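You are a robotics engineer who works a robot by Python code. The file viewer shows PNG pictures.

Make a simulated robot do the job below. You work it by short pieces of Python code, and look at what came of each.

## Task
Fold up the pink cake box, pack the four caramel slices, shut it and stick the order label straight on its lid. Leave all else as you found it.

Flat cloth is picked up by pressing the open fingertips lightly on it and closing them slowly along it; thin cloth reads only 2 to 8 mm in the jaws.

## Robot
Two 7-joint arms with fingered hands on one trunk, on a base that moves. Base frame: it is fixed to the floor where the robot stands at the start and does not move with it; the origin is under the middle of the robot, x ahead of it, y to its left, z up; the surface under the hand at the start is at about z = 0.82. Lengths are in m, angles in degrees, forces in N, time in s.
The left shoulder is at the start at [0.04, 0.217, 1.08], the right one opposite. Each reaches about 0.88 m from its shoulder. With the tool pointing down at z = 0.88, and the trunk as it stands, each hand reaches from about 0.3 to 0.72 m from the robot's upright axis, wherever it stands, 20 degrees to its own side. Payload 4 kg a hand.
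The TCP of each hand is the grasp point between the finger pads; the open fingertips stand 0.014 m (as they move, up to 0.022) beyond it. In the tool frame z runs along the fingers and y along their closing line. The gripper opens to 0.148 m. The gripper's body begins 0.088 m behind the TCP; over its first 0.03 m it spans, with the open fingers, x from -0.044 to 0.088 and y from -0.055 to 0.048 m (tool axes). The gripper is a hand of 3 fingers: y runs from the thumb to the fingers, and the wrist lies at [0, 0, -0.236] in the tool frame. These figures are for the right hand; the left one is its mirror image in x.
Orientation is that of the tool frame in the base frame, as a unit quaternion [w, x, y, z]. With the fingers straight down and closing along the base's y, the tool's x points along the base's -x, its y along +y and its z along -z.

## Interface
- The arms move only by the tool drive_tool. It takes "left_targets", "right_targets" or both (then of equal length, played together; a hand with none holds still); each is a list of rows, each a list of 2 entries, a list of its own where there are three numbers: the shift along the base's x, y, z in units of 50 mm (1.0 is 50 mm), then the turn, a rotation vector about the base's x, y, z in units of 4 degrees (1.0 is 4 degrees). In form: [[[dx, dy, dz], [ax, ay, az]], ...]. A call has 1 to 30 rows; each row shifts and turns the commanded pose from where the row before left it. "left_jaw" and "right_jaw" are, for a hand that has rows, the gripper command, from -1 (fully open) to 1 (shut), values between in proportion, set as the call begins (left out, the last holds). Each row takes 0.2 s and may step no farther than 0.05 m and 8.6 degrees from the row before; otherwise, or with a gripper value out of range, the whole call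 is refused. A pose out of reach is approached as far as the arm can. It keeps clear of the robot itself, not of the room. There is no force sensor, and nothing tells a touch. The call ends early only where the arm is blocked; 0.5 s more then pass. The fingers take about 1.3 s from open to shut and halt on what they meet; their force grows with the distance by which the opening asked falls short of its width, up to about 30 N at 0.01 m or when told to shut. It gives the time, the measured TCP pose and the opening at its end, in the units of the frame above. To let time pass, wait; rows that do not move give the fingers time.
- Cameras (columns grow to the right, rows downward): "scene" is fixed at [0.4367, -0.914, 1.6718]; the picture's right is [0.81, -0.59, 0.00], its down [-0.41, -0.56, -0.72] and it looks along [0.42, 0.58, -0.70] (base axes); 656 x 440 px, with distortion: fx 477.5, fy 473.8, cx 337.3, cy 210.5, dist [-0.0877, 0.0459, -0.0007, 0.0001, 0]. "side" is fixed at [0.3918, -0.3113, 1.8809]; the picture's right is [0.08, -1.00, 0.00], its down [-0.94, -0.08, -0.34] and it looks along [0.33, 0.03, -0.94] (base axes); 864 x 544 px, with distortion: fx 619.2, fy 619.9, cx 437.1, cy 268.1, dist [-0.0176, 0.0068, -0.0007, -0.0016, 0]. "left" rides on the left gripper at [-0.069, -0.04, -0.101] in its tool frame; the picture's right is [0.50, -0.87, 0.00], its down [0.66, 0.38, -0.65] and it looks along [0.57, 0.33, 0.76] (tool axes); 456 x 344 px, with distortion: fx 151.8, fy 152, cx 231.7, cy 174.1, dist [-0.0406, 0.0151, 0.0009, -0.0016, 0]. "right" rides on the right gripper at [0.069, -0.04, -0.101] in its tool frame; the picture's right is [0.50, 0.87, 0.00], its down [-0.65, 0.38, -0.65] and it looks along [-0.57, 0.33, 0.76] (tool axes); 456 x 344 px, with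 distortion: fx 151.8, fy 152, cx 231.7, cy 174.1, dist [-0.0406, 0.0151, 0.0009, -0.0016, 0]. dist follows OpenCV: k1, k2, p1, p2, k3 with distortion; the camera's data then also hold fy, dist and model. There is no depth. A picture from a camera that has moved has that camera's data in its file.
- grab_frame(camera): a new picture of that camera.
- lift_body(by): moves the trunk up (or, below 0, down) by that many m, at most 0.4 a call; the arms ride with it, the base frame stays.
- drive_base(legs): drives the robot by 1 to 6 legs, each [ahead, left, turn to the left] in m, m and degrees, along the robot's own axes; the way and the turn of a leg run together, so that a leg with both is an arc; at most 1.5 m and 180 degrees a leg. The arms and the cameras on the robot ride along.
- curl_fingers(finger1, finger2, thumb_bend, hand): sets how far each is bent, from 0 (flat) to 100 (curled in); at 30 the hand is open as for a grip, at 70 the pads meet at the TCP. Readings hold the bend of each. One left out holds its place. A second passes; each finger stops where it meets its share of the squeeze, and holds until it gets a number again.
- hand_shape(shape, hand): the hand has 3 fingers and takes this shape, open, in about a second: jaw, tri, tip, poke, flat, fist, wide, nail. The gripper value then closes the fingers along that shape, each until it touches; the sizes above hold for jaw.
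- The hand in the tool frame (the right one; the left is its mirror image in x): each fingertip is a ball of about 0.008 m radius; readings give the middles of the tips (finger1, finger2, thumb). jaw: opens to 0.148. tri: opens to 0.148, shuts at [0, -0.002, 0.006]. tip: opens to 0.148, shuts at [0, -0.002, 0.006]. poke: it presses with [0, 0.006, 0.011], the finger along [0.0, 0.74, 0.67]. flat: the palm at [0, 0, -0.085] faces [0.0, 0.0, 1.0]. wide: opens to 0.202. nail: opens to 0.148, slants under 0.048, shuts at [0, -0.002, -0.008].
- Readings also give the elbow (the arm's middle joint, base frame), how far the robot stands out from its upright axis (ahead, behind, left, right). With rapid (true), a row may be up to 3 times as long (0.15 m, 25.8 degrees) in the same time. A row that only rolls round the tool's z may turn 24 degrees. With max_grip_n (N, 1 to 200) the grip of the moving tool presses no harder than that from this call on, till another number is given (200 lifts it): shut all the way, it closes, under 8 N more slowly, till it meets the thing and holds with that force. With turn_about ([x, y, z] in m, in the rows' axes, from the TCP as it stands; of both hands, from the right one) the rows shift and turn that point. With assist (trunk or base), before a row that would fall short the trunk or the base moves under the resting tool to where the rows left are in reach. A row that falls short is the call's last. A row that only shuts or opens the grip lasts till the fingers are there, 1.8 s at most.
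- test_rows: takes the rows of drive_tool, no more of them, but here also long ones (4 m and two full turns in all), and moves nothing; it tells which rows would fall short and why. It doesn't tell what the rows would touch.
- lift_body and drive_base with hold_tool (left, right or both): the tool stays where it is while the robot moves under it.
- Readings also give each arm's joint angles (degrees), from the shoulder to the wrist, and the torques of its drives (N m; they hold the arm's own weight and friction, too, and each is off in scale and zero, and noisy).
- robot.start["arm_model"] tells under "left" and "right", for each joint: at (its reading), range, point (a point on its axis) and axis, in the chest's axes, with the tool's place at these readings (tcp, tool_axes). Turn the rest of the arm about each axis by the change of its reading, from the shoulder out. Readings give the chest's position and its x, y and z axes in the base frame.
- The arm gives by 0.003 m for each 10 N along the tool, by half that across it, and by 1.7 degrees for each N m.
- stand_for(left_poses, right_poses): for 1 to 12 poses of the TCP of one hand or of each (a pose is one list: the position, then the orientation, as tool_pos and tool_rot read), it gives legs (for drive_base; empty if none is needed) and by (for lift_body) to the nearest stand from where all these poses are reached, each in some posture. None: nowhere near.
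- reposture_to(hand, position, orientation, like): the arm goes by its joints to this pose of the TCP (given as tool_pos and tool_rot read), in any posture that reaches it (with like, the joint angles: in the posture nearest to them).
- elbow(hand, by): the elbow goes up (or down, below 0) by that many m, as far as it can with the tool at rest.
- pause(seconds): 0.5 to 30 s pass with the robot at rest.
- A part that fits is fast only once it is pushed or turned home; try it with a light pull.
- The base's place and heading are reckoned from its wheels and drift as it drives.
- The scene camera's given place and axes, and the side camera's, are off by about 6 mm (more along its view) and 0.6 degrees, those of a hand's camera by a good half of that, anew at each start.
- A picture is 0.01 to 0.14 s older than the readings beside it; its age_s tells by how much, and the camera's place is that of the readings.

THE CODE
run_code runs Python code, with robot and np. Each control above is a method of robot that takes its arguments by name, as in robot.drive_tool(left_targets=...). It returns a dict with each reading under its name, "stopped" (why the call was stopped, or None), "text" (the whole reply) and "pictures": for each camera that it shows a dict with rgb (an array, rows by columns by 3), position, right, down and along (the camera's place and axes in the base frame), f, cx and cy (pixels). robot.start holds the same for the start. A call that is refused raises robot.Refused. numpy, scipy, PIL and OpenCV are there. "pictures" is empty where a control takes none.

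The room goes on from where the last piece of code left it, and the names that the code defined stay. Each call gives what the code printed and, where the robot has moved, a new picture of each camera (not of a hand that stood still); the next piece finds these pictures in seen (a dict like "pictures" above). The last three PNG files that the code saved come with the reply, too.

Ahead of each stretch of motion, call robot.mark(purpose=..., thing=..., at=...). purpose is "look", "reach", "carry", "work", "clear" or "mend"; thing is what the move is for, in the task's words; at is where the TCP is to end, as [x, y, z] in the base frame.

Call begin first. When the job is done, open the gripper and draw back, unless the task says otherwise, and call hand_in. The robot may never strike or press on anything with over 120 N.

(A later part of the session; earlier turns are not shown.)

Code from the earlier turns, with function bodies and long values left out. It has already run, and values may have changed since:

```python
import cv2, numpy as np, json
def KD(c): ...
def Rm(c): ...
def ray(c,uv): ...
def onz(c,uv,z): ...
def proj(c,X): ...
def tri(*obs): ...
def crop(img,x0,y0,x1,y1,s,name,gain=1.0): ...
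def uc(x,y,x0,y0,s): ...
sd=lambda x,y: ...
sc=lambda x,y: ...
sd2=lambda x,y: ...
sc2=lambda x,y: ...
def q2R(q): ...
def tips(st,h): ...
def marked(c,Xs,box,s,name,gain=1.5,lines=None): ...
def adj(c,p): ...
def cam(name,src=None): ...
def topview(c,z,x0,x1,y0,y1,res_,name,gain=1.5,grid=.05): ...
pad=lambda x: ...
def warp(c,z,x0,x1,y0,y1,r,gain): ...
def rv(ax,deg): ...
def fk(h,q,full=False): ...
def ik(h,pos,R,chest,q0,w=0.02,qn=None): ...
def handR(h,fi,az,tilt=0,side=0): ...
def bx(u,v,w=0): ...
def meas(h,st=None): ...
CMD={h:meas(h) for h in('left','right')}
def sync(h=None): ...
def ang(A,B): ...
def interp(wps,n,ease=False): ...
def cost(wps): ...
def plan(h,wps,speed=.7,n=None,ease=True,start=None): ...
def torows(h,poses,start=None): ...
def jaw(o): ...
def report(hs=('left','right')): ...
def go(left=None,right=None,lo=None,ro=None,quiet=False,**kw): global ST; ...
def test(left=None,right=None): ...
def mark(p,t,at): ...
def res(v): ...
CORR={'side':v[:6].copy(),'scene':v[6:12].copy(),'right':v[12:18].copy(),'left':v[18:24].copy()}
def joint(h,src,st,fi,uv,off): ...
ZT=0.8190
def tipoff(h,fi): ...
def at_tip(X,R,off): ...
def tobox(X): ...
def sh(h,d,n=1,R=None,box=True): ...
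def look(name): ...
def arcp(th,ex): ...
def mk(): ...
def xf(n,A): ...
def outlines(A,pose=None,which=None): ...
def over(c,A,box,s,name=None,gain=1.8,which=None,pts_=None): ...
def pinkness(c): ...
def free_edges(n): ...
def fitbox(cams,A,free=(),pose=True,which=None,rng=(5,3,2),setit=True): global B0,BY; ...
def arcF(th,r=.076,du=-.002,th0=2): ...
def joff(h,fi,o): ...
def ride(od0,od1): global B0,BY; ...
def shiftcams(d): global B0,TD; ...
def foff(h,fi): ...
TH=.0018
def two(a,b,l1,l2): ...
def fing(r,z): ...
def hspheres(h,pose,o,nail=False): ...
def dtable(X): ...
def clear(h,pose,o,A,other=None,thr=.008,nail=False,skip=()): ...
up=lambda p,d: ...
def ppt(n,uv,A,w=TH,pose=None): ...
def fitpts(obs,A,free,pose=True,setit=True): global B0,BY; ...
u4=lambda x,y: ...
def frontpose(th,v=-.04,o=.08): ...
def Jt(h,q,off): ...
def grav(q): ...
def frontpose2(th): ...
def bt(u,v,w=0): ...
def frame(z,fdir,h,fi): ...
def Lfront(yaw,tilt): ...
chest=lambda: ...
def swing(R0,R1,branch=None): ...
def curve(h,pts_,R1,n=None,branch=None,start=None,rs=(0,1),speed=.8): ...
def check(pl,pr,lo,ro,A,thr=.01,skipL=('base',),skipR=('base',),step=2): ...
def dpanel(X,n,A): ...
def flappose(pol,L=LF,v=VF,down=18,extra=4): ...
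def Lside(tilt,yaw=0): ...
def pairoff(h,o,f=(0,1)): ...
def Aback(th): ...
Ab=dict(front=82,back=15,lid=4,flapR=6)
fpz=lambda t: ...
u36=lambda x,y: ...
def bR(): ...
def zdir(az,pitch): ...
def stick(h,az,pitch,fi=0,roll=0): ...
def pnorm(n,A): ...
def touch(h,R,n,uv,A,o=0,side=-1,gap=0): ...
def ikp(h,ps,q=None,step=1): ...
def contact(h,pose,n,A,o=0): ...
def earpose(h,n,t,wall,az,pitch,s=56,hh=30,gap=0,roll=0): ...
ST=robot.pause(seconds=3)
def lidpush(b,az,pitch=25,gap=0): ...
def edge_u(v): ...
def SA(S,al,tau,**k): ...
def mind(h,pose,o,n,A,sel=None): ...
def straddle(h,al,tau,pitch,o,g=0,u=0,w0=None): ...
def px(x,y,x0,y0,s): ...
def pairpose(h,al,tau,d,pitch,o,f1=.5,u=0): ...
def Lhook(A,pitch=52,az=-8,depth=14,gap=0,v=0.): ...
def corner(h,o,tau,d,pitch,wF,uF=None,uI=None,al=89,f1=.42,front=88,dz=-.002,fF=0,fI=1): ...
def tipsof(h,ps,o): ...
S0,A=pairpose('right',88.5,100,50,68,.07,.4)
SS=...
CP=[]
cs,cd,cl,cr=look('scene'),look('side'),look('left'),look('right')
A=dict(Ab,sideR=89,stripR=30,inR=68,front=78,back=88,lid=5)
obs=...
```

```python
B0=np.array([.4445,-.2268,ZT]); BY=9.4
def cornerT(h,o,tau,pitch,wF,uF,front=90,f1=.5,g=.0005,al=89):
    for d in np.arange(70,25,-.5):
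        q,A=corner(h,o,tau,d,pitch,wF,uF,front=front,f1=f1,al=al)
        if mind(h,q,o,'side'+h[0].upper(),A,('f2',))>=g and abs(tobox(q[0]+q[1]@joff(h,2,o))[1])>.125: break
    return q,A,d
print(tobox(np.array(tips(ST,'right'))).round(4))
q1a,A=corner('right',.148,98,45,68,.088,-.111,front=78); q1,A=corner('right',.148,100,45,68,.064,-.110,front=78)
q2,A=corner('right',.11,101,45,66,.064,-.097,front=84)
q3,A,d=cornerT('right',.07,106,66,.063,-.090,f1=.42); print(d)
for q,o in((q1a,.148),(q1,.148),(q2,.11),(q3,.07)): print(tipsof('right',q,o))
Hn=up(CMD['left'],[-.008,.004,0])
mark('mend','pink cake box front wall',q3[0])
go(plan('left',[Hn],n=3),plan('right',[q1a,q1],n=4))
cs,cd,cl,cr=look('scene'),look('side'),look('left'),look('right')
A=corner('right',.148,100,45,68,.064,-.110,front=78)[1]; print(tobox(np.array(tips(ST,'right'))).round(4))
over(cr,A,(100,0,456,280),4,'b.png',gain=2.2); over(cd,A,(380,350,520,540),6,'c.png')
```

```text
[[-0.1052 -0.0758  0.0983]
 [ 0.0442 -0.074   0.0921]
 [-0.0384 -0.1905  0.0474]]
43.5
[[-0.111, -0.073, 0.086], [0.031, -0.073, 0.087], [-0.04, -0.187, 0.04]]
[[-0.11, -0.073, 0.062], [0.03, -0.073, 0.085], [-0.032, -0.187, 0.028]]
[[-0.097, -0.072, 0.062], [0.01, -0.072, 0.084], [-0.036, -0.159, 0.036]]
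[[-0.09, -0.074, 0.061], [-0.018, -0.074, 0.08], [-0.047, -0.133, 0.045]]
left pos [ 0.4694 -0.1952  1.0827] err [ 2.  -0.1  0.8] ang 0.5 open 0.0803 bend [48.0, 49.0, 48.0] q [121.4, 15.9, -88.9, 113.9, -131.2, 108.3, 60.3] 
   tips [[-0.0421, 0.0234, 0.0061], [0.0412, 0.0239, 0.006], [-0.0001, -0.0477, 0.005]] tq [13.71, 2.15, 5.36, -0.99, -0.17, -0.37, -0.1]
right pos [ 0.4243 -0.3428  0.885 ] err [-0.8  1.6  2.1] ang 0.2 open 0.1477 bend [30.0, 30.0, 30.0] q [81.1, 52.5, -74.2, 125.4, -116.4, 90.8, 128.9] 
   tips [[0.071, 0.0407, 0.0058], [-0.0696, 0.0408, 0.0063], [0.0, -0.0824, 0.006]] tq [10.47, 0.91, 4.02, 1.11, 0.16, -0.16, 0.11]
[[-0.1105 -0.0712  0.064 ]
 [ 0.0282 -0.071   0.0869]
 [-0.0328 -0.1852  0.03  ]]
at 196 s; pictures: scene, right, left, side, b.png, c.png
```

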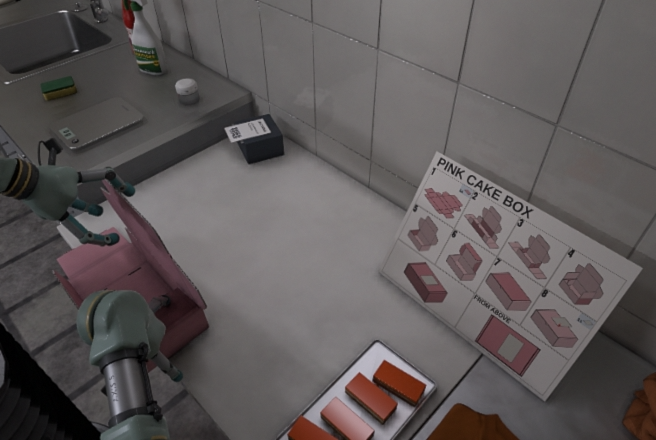

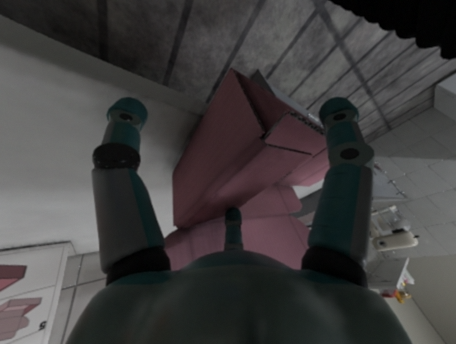

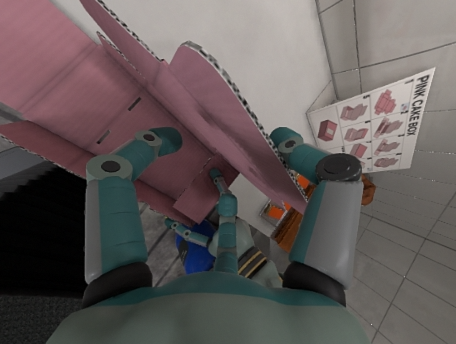

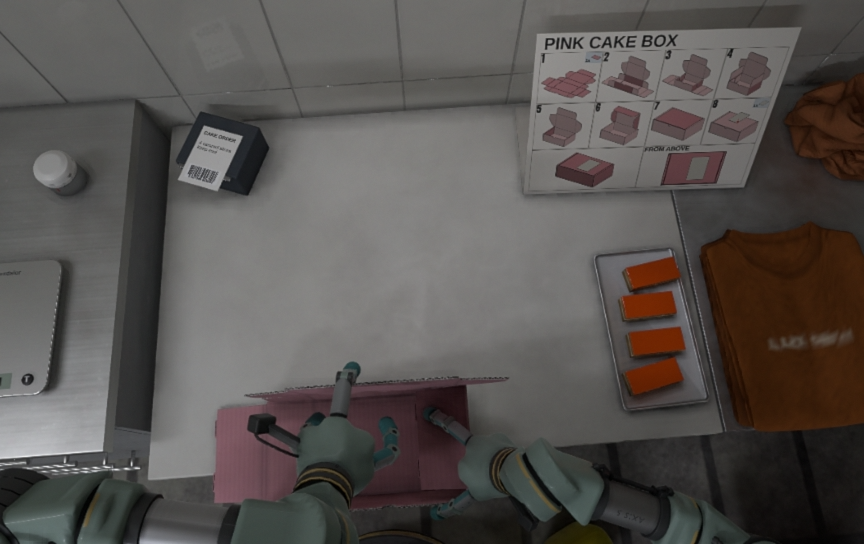

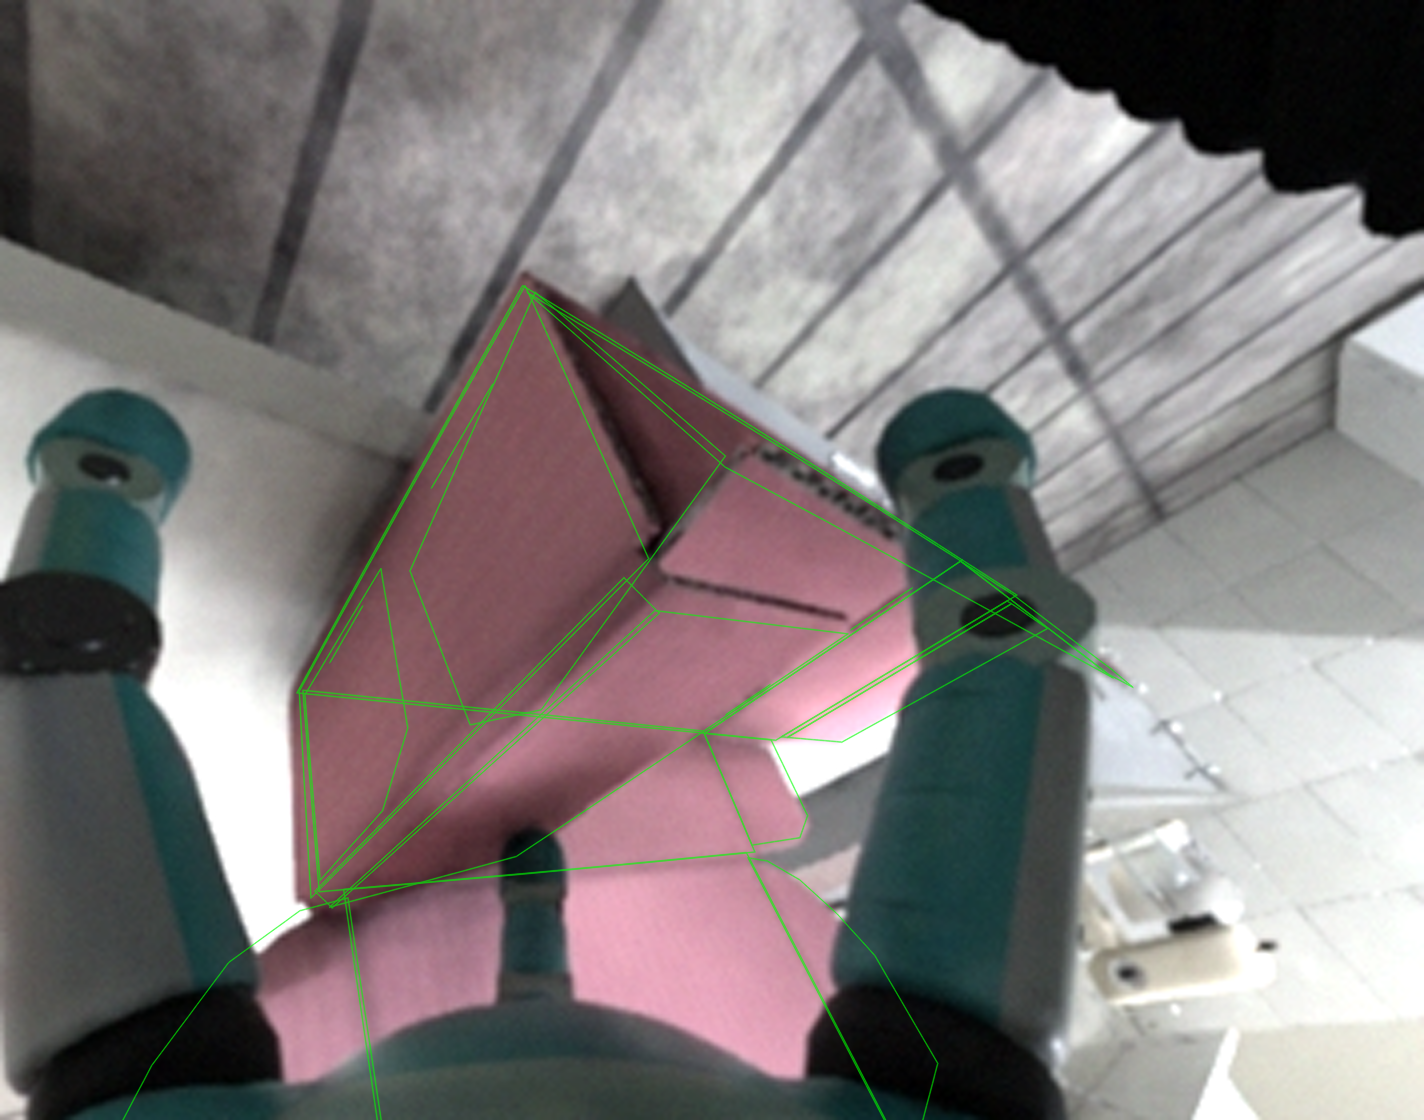

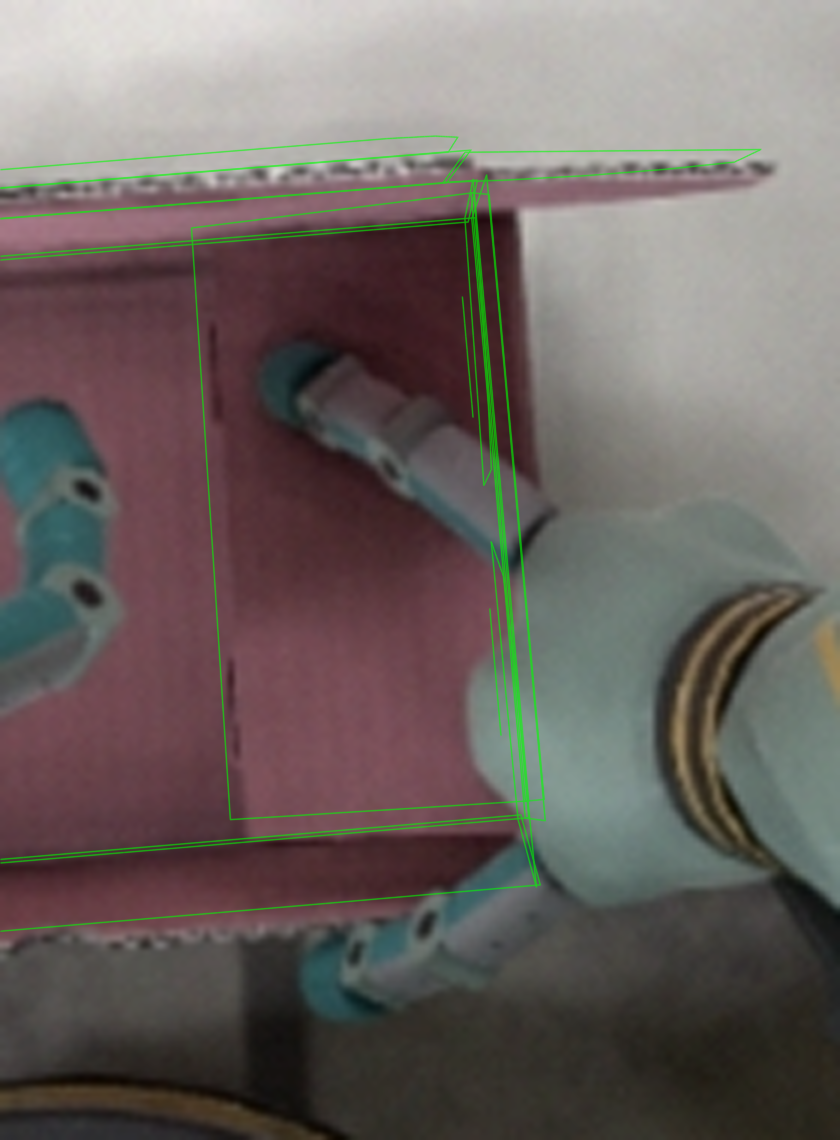

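```python
B0=B0+bR()@np.array([-.002,-.0025,0])
q2,A=corner('right',.11,101,45,66,.064,-.097,front=84)
q3,A,d=cornerT('right',.07,106,66,.063,-.090,f1=.42)
go(None,plan('right',[q2,q3],n=4,ease=False),ro=.07,max_grip_n=15)
cs,cd,cl,cr=look('scene'),look('side'),look('left'),look('right')
print(tobox(np.array(tips(ST,'right'))).round(4))
over(cr,A,(100,0,456,280),4,'b.png',gain=2.2); over(cd,A,(200,340,540,540),4,'c.png'); over(cl,A,(130,130,300,290),7,'a.png',gain=2.2)
```

```text
right pos [ 0.4049 -0.331   0.8885] err [-1.2  1.9  1.9] ang 0.3 open 0.1109 bend [31.0, 48.0, 41.0] q [80.1, 54.2, -73.8, 133.6, -120.8, 85.9, 136.3] 
   tips [[0.0685, 0.0394, 0.006], [-0.0418, 0.0239, 0.006], [0.0001, -0.0548, 0.0058]] tq [10.04, 1.31, 3.61, 0.52, 0.2, -0.17, 0.01]
[[-0.123  -0.0554  0.0617]
 [-0.0149 -0.0696  0.0847]
 [-0.0469 -0.1414  0.0427]]
at 198 s; pictures: scene, right, side, b.png, c.png, a.png
```

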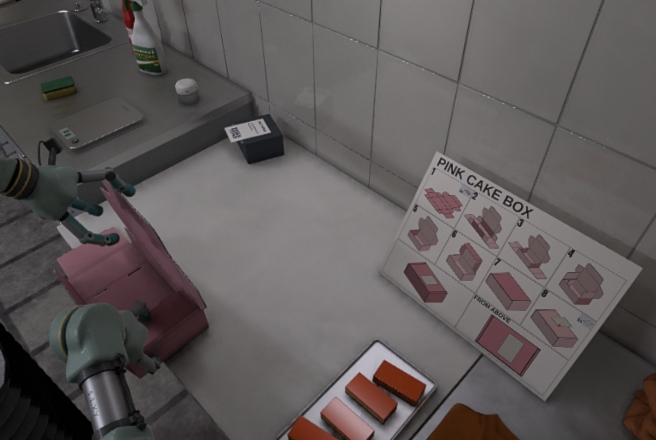

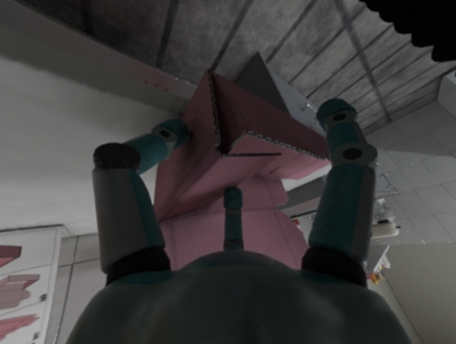

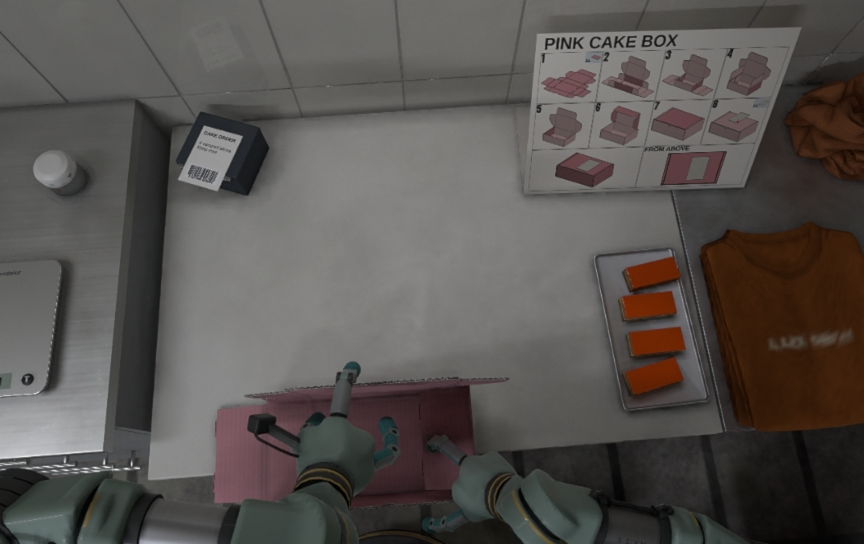

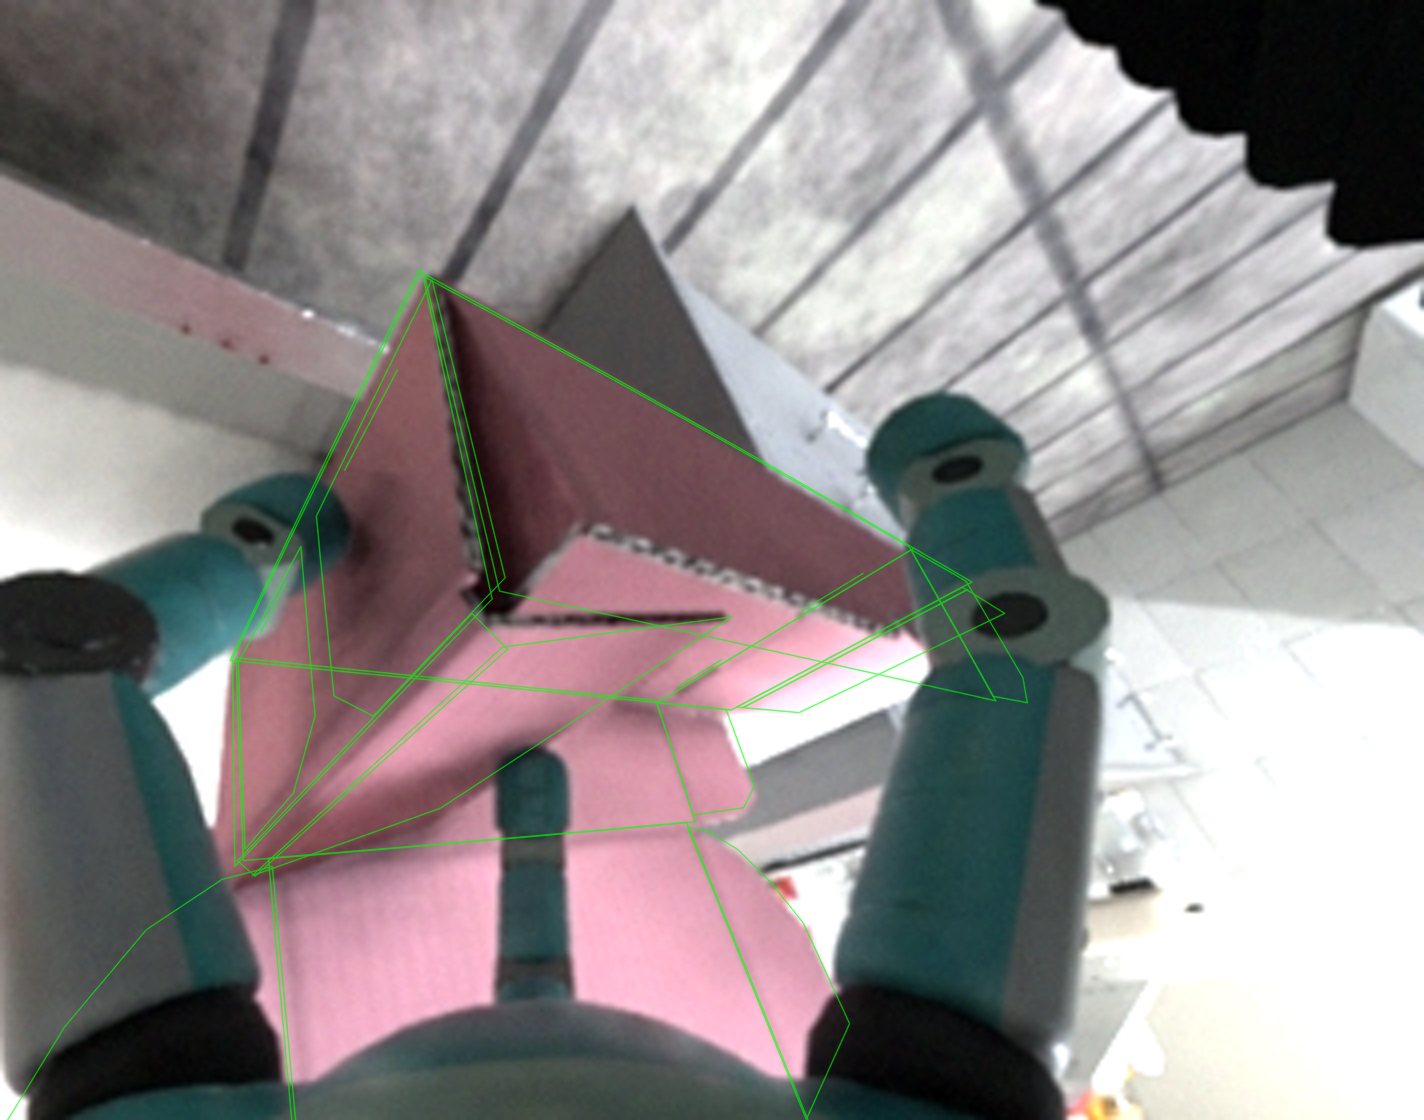

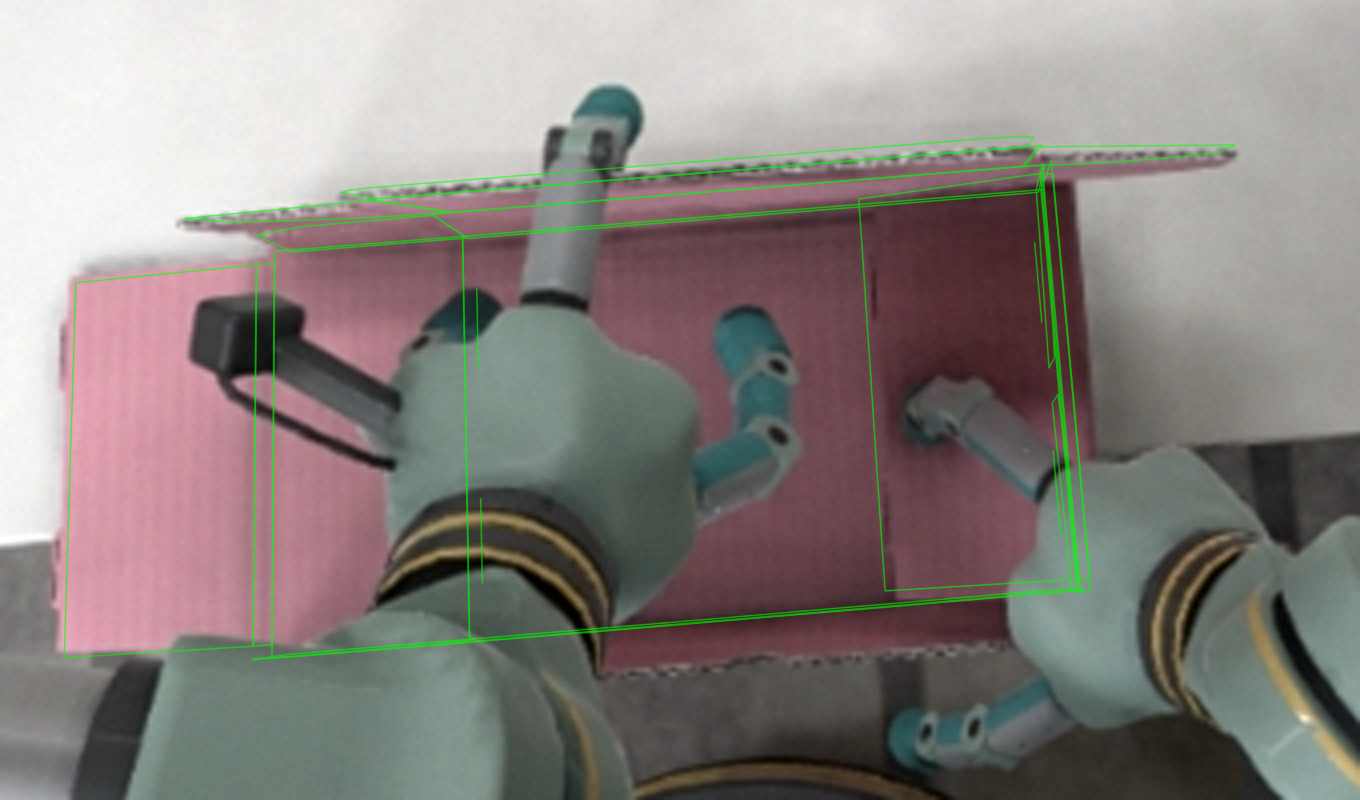

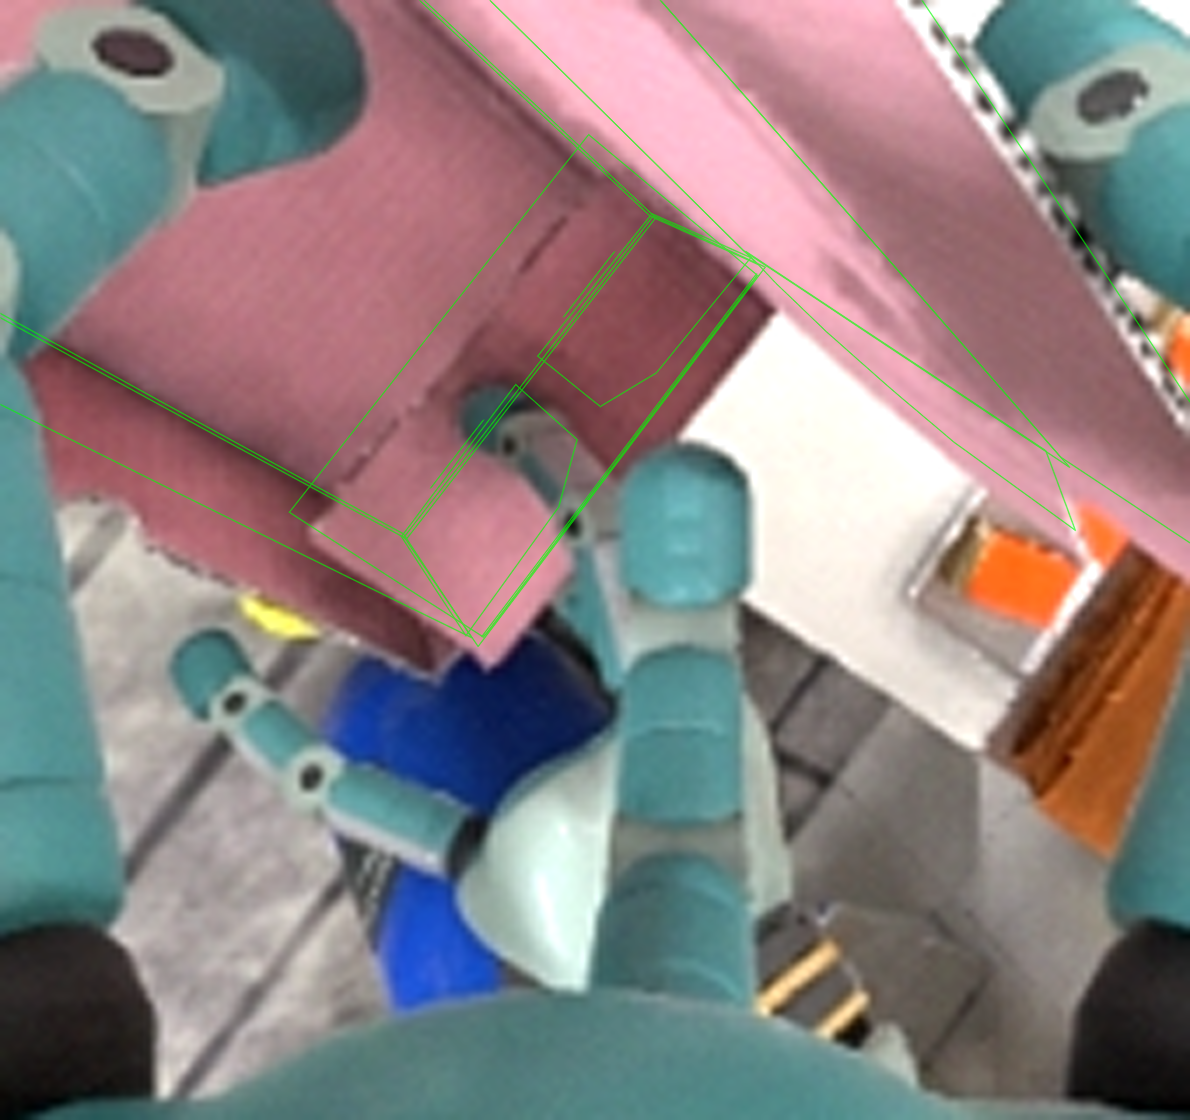

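```python
g=robot.grab_frame(camera='scene'); print(g['text'][:1500]); print(ST['text'][:2500])
cs=adj(g['pictures']['scene'],CORR['scene'])
A2=dict(A,front=78,sideR=83)
over(cs,A2,(30,160,250,400),5,'a.png')
```

```text
taken
clock: 197.8
left_tool_pos: [0.4695, -0.195, 1.0826]
left_tool_rot: [-0.229, 0.674, -0.664, 0.231]
left_opening: 0.0799
left_shape: jaw
left_bend: [48.0, 49.0, 49.0]
left_fingertips: [[-0.0421, 0.0234, 0.0061], [0.0412, 0.0239, 0.006], [-0.0006, -0.0477, 0.0052]]
left_joint angles: [121.5, 15.8, -88.9, 113.8, -131.2, 108.3, 60.2]
left_joint torques: [13.88, 2.2, 5.37, -1.18, -0.25, -0.41, -0.08]
left_elbow: [0.3044, 0.0839, 1.2728]
right_tool_pos: [0.4049, -0.331, 0.8885]
right_tool_rot: [0.113, -0.107, 0.963, 0.218]
right_opening: 0.1109
right_shape: jaw
right_bend: [31.0, 48.0, 41.0]
right_fingertips: [[0.0685, 0.0394, 0.006], [-0.0418, 0.0239, 0.006], [0.0001, -0.0548, 0.0058]]
right_joint angles: [80.1, 54.2, -73.8, 133.6, -120.8, 85.9, 136.3]
right_joint torques: [10.04, 1.31, 3.61, 0.52, 0.2, -0.17, 0.01]
right_elbow: [0.3001, -0.705, 1.0477]
right joints allow a turn about the tool's z of: [80.0, -320.0]
trunk travel left (down, up): [-0.25, 0.256]
robot x, y, heading: [-0.0149, -0.2317, 4.9]
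stands out: [0.539, 0.276, 0.341, 0.567]
chest position: [-0.0106, -0.2326, 1.0801]
chest axes: [[0.9965, 0.0831, -0.0041], [-0.0831, 0.9965, 0.001], [0.0041, -0.0007, 1.0]]
at 198 s; pictures: a.png
```

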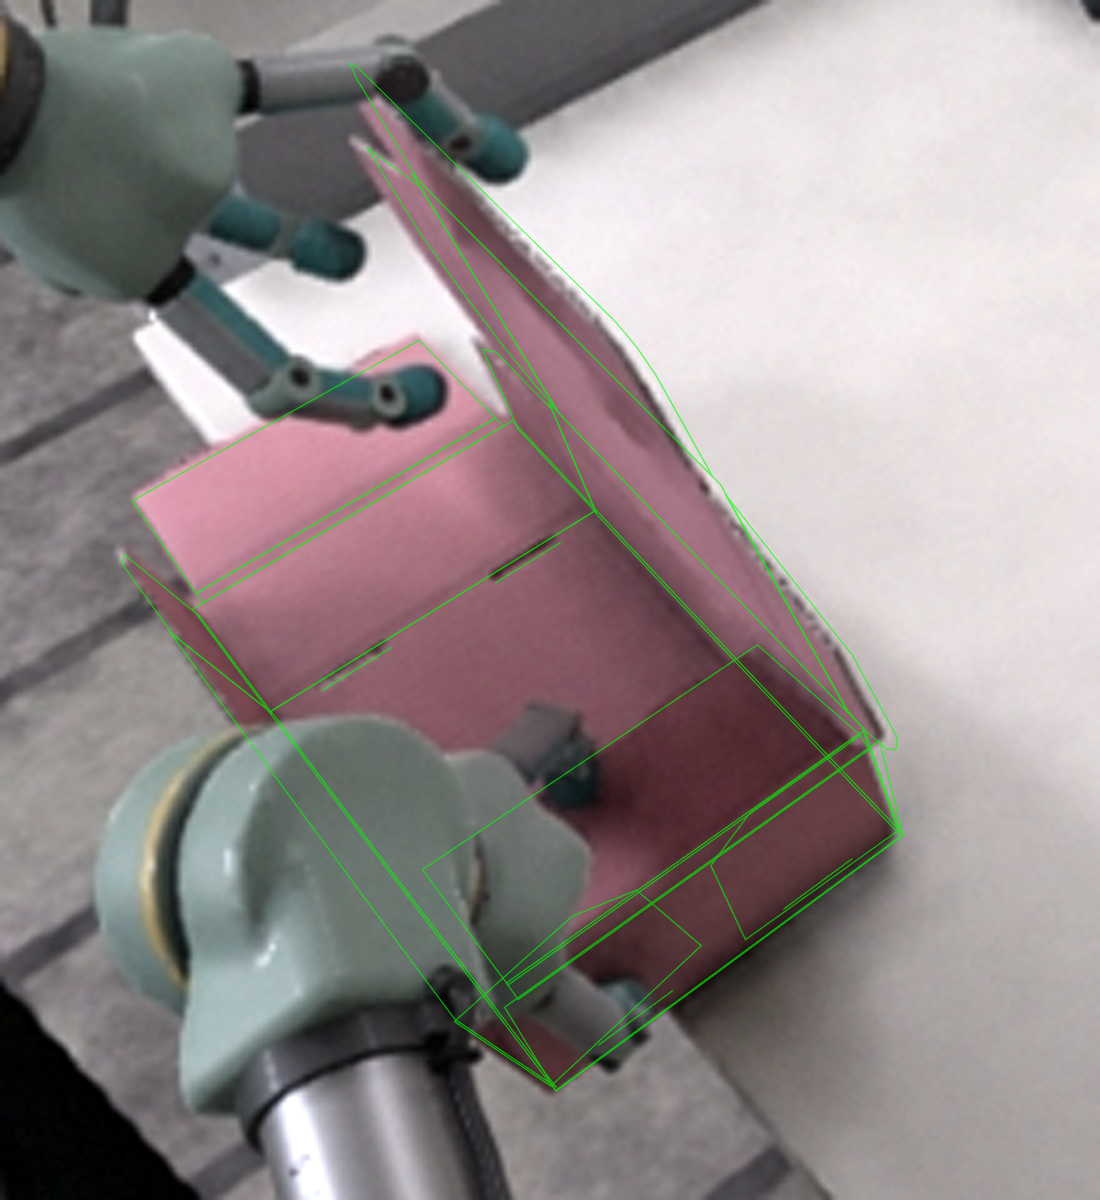

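```python
ST=robot.curl_fingers(finger1=51,hand='right'); report(['right'])
cs,cd,cl,cr=look('scene'),look('side'),look('left'),look('right')
print(tobox(np.array(tips(ST,'right'))).round(4))
A2=dict(A,front=89,sideR=84)
over(cr,A2,(100,0,456,280),4,'b.png',gain=2.2); over(cd,A2,(200,340,540,540),4,'c.png'); over(cl,A2,(130,130,300,290),7,'a.png',gain=2.2)
```

```text
right pos [ 0.4049 -0.3311  0.8886] err [-1.2  1.8  2. ] ang 0.3 open 0.0848 bend [42.0, 50.0, 44.0] q [80.1, 54.2, -73.7, 133.5, -120.8, 85.9, 136.2] 
   tips [[0.0506, 0.0299, 0.0107], [-0.0392, 0.0236, 0.0067], [0.0006, -0.0558, 0.0058]] tq [9.86, 0.93, 3.46, 0.8, 0.2, -0.11, 0.07]
[[-0.1036 -0.0622  0.0589]
 [-0.0171 -0.0697  0.0833]
 [-0.0474 -0.1424  0.0422]]
at 200 s; pictures: scene, right, side, b.png, c.png, a.png
```

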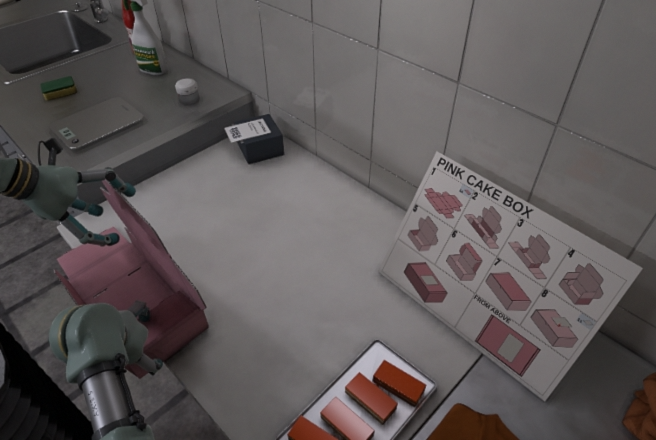

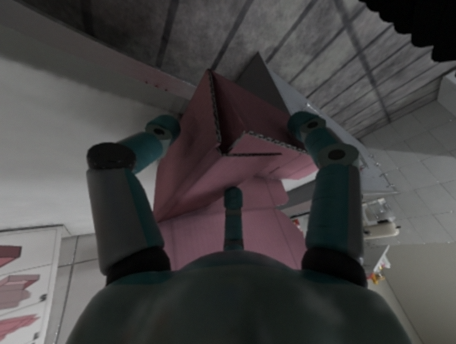

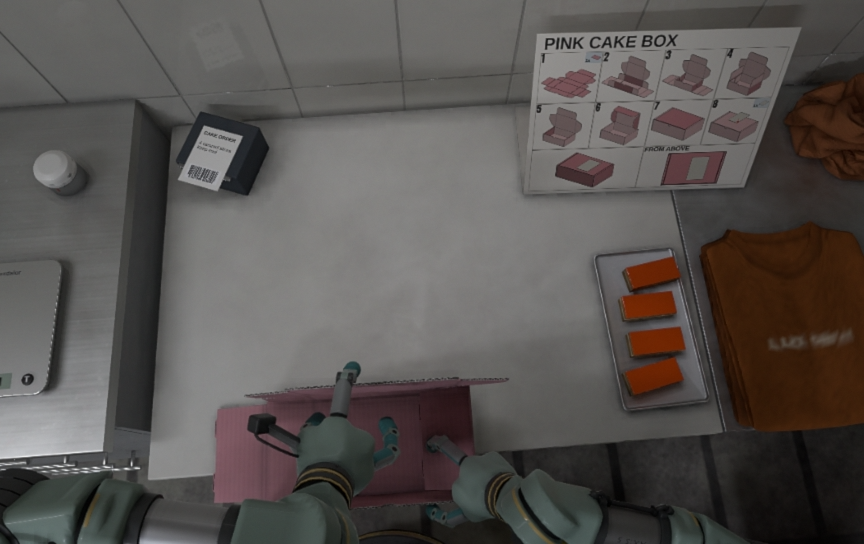

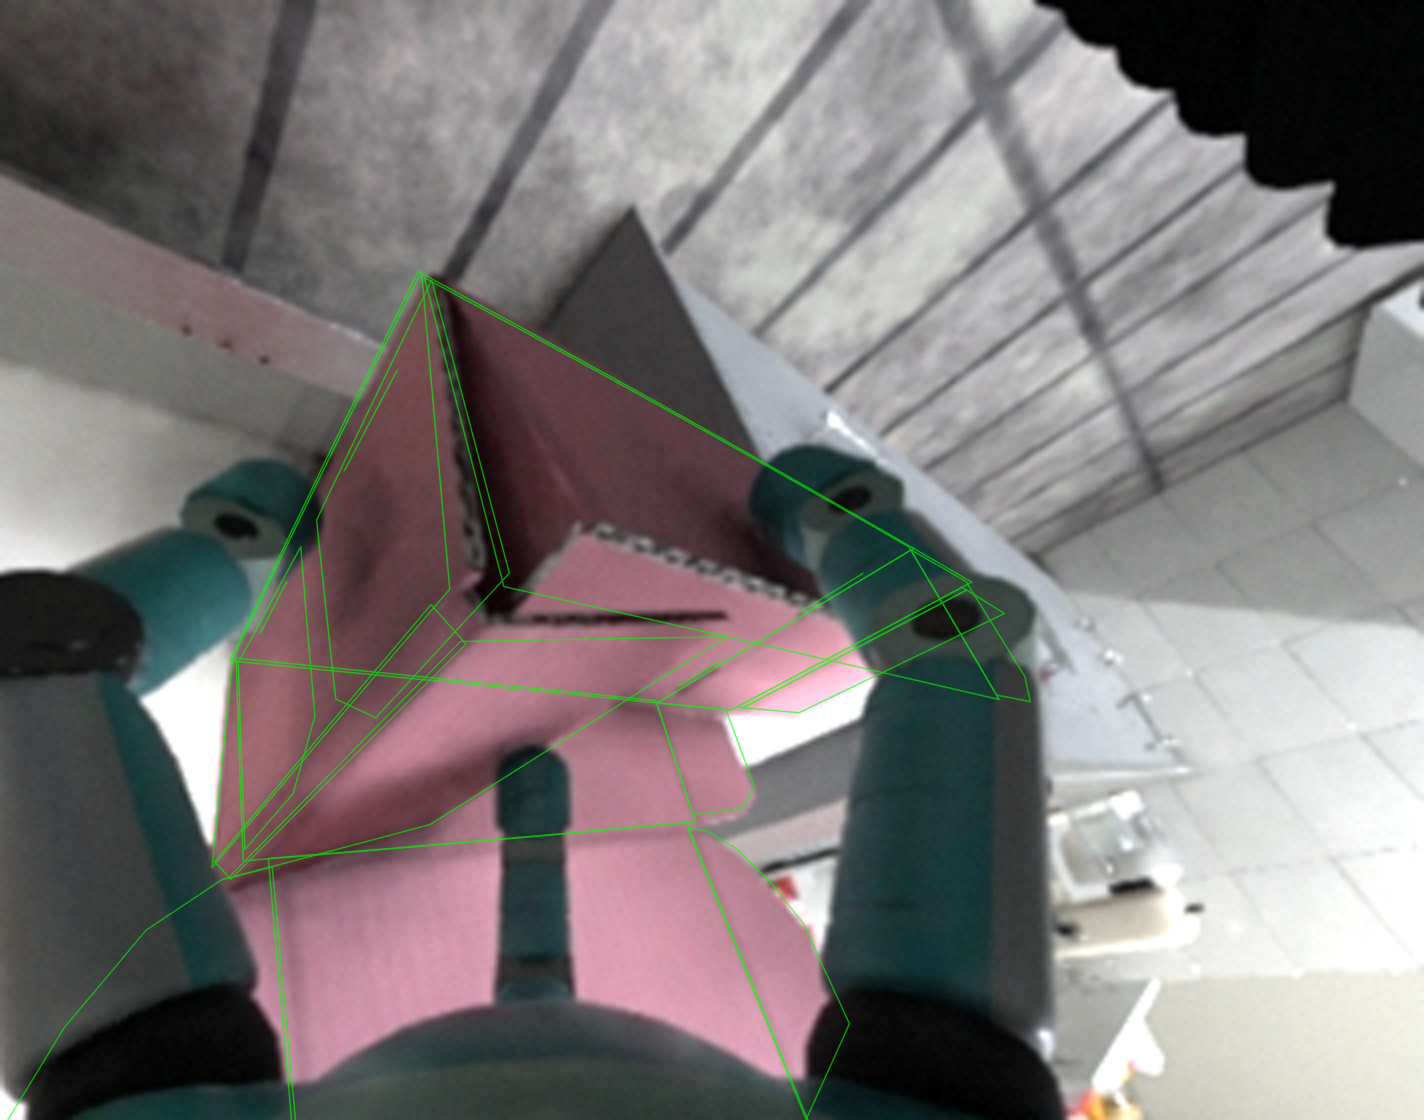

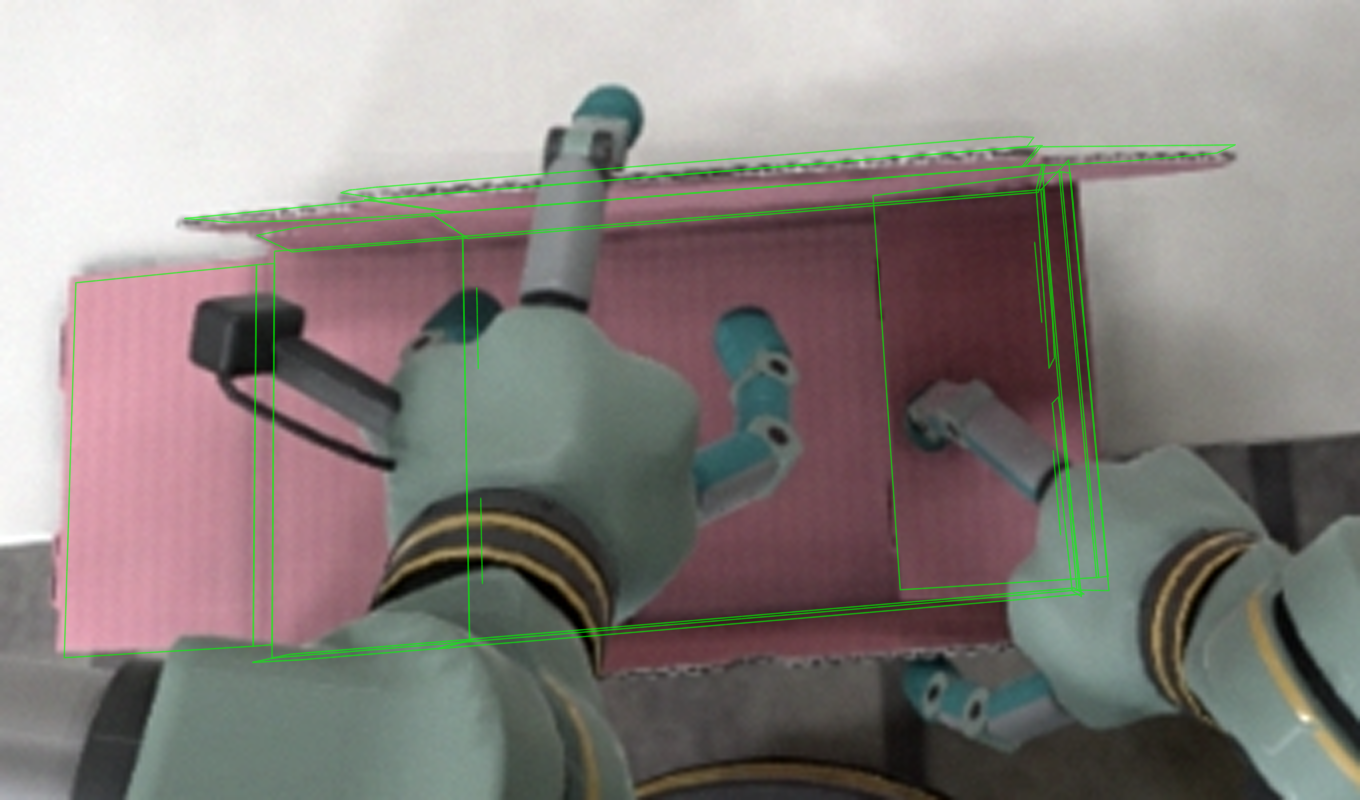

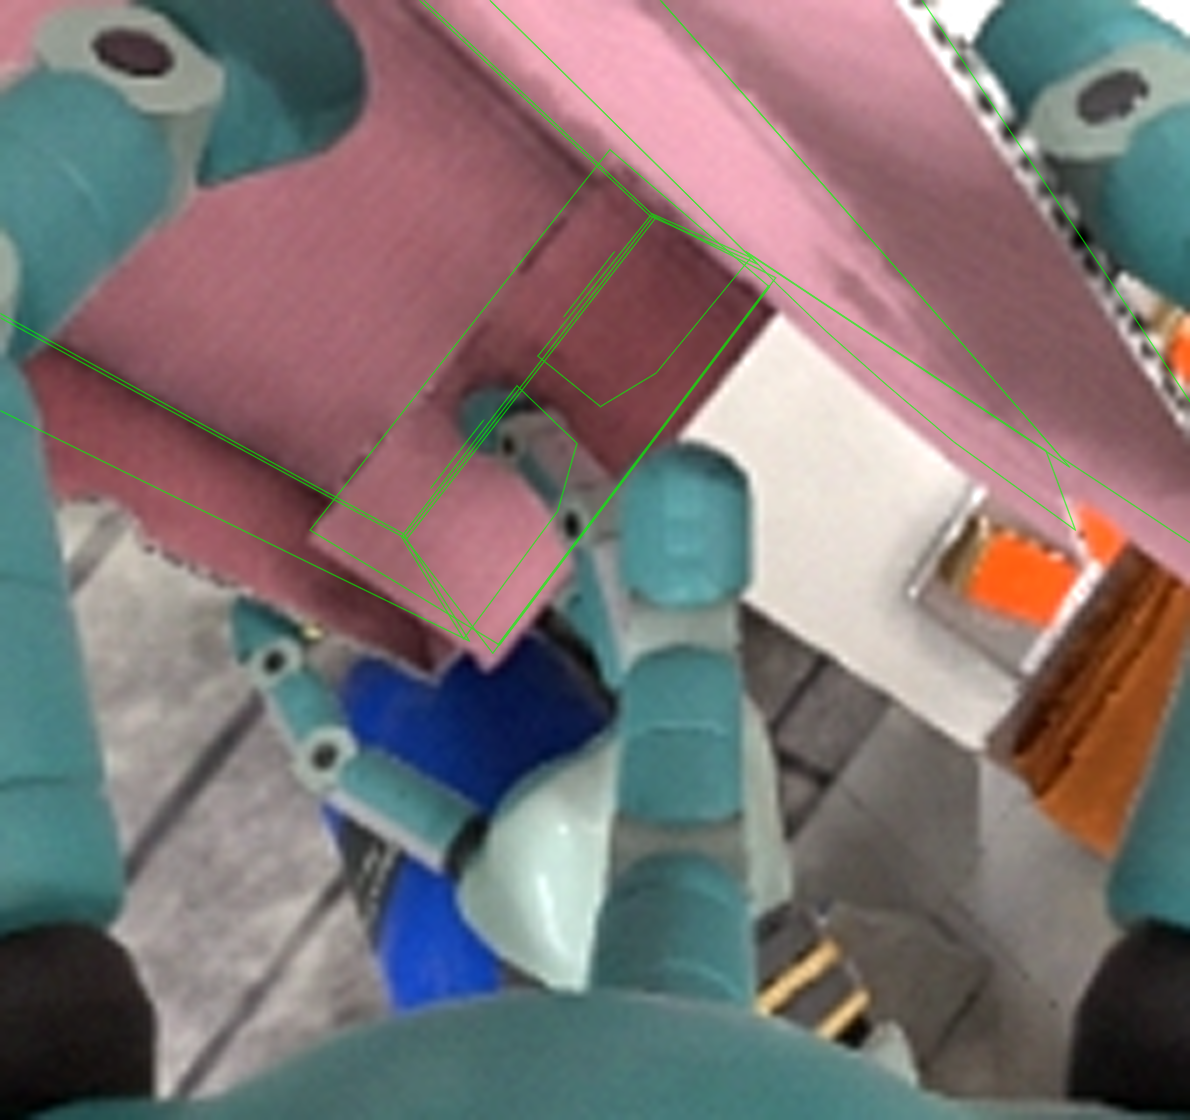

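```python
ST=robot.curl_fingers(finger1=52,thumb_bend=51,hand='right'); report(['right']); print(ST['text'][:200])
cs,cd,cl,cr=look('scene'),look('side'),look('left'),look('right')
print(tobox(np.array(tips(ST,'right'))).round(4))
A2=dict(A,front=89,sideR=89)
over(cr,A2,(100,0,456,280),4,'b.png',gain=2.2); over(cd,A2,(200,340,540,540),4,'c.png')
```

```text
right pos [ 0.4047 -0.3317  0.8883] err [-1.4  1.2  1.7] ang 0.2 open 0.0581 bend [49.0, 50.0, 53.0] q [80.1, 54.3, -73.8, 133.5, -120.7, 85.9, 136.0] 
   tips [[0.0405, 0.0228, 0.0084], [-0.0398, 0.0244, 0.0063], [-0.0001, -0.0371, 0.0051]] tq [10.69, 0.89, 3.89, 0.76, -0.03, -0.24, 0.13]
clock: 201.0
left_tool_pos: [0.4696, -0.195, 1.0826]
left_tool_rot: [-0.229, 0.674, -0.664, 0.231]
left_opening: 0.0803
left_shape: jaw
left_bend: [48.0, 49.0, 48.0]
left_fingertips: [[-0.0421, 0.0234
[[-0.0939 -0.0703  0.0604]
 [-0.0171 -0.0697  0.0838]
 [-0.0491 -0.1262  0.0501]]
at 201 s; pictures: scene, right, side, b.png, c.png
```

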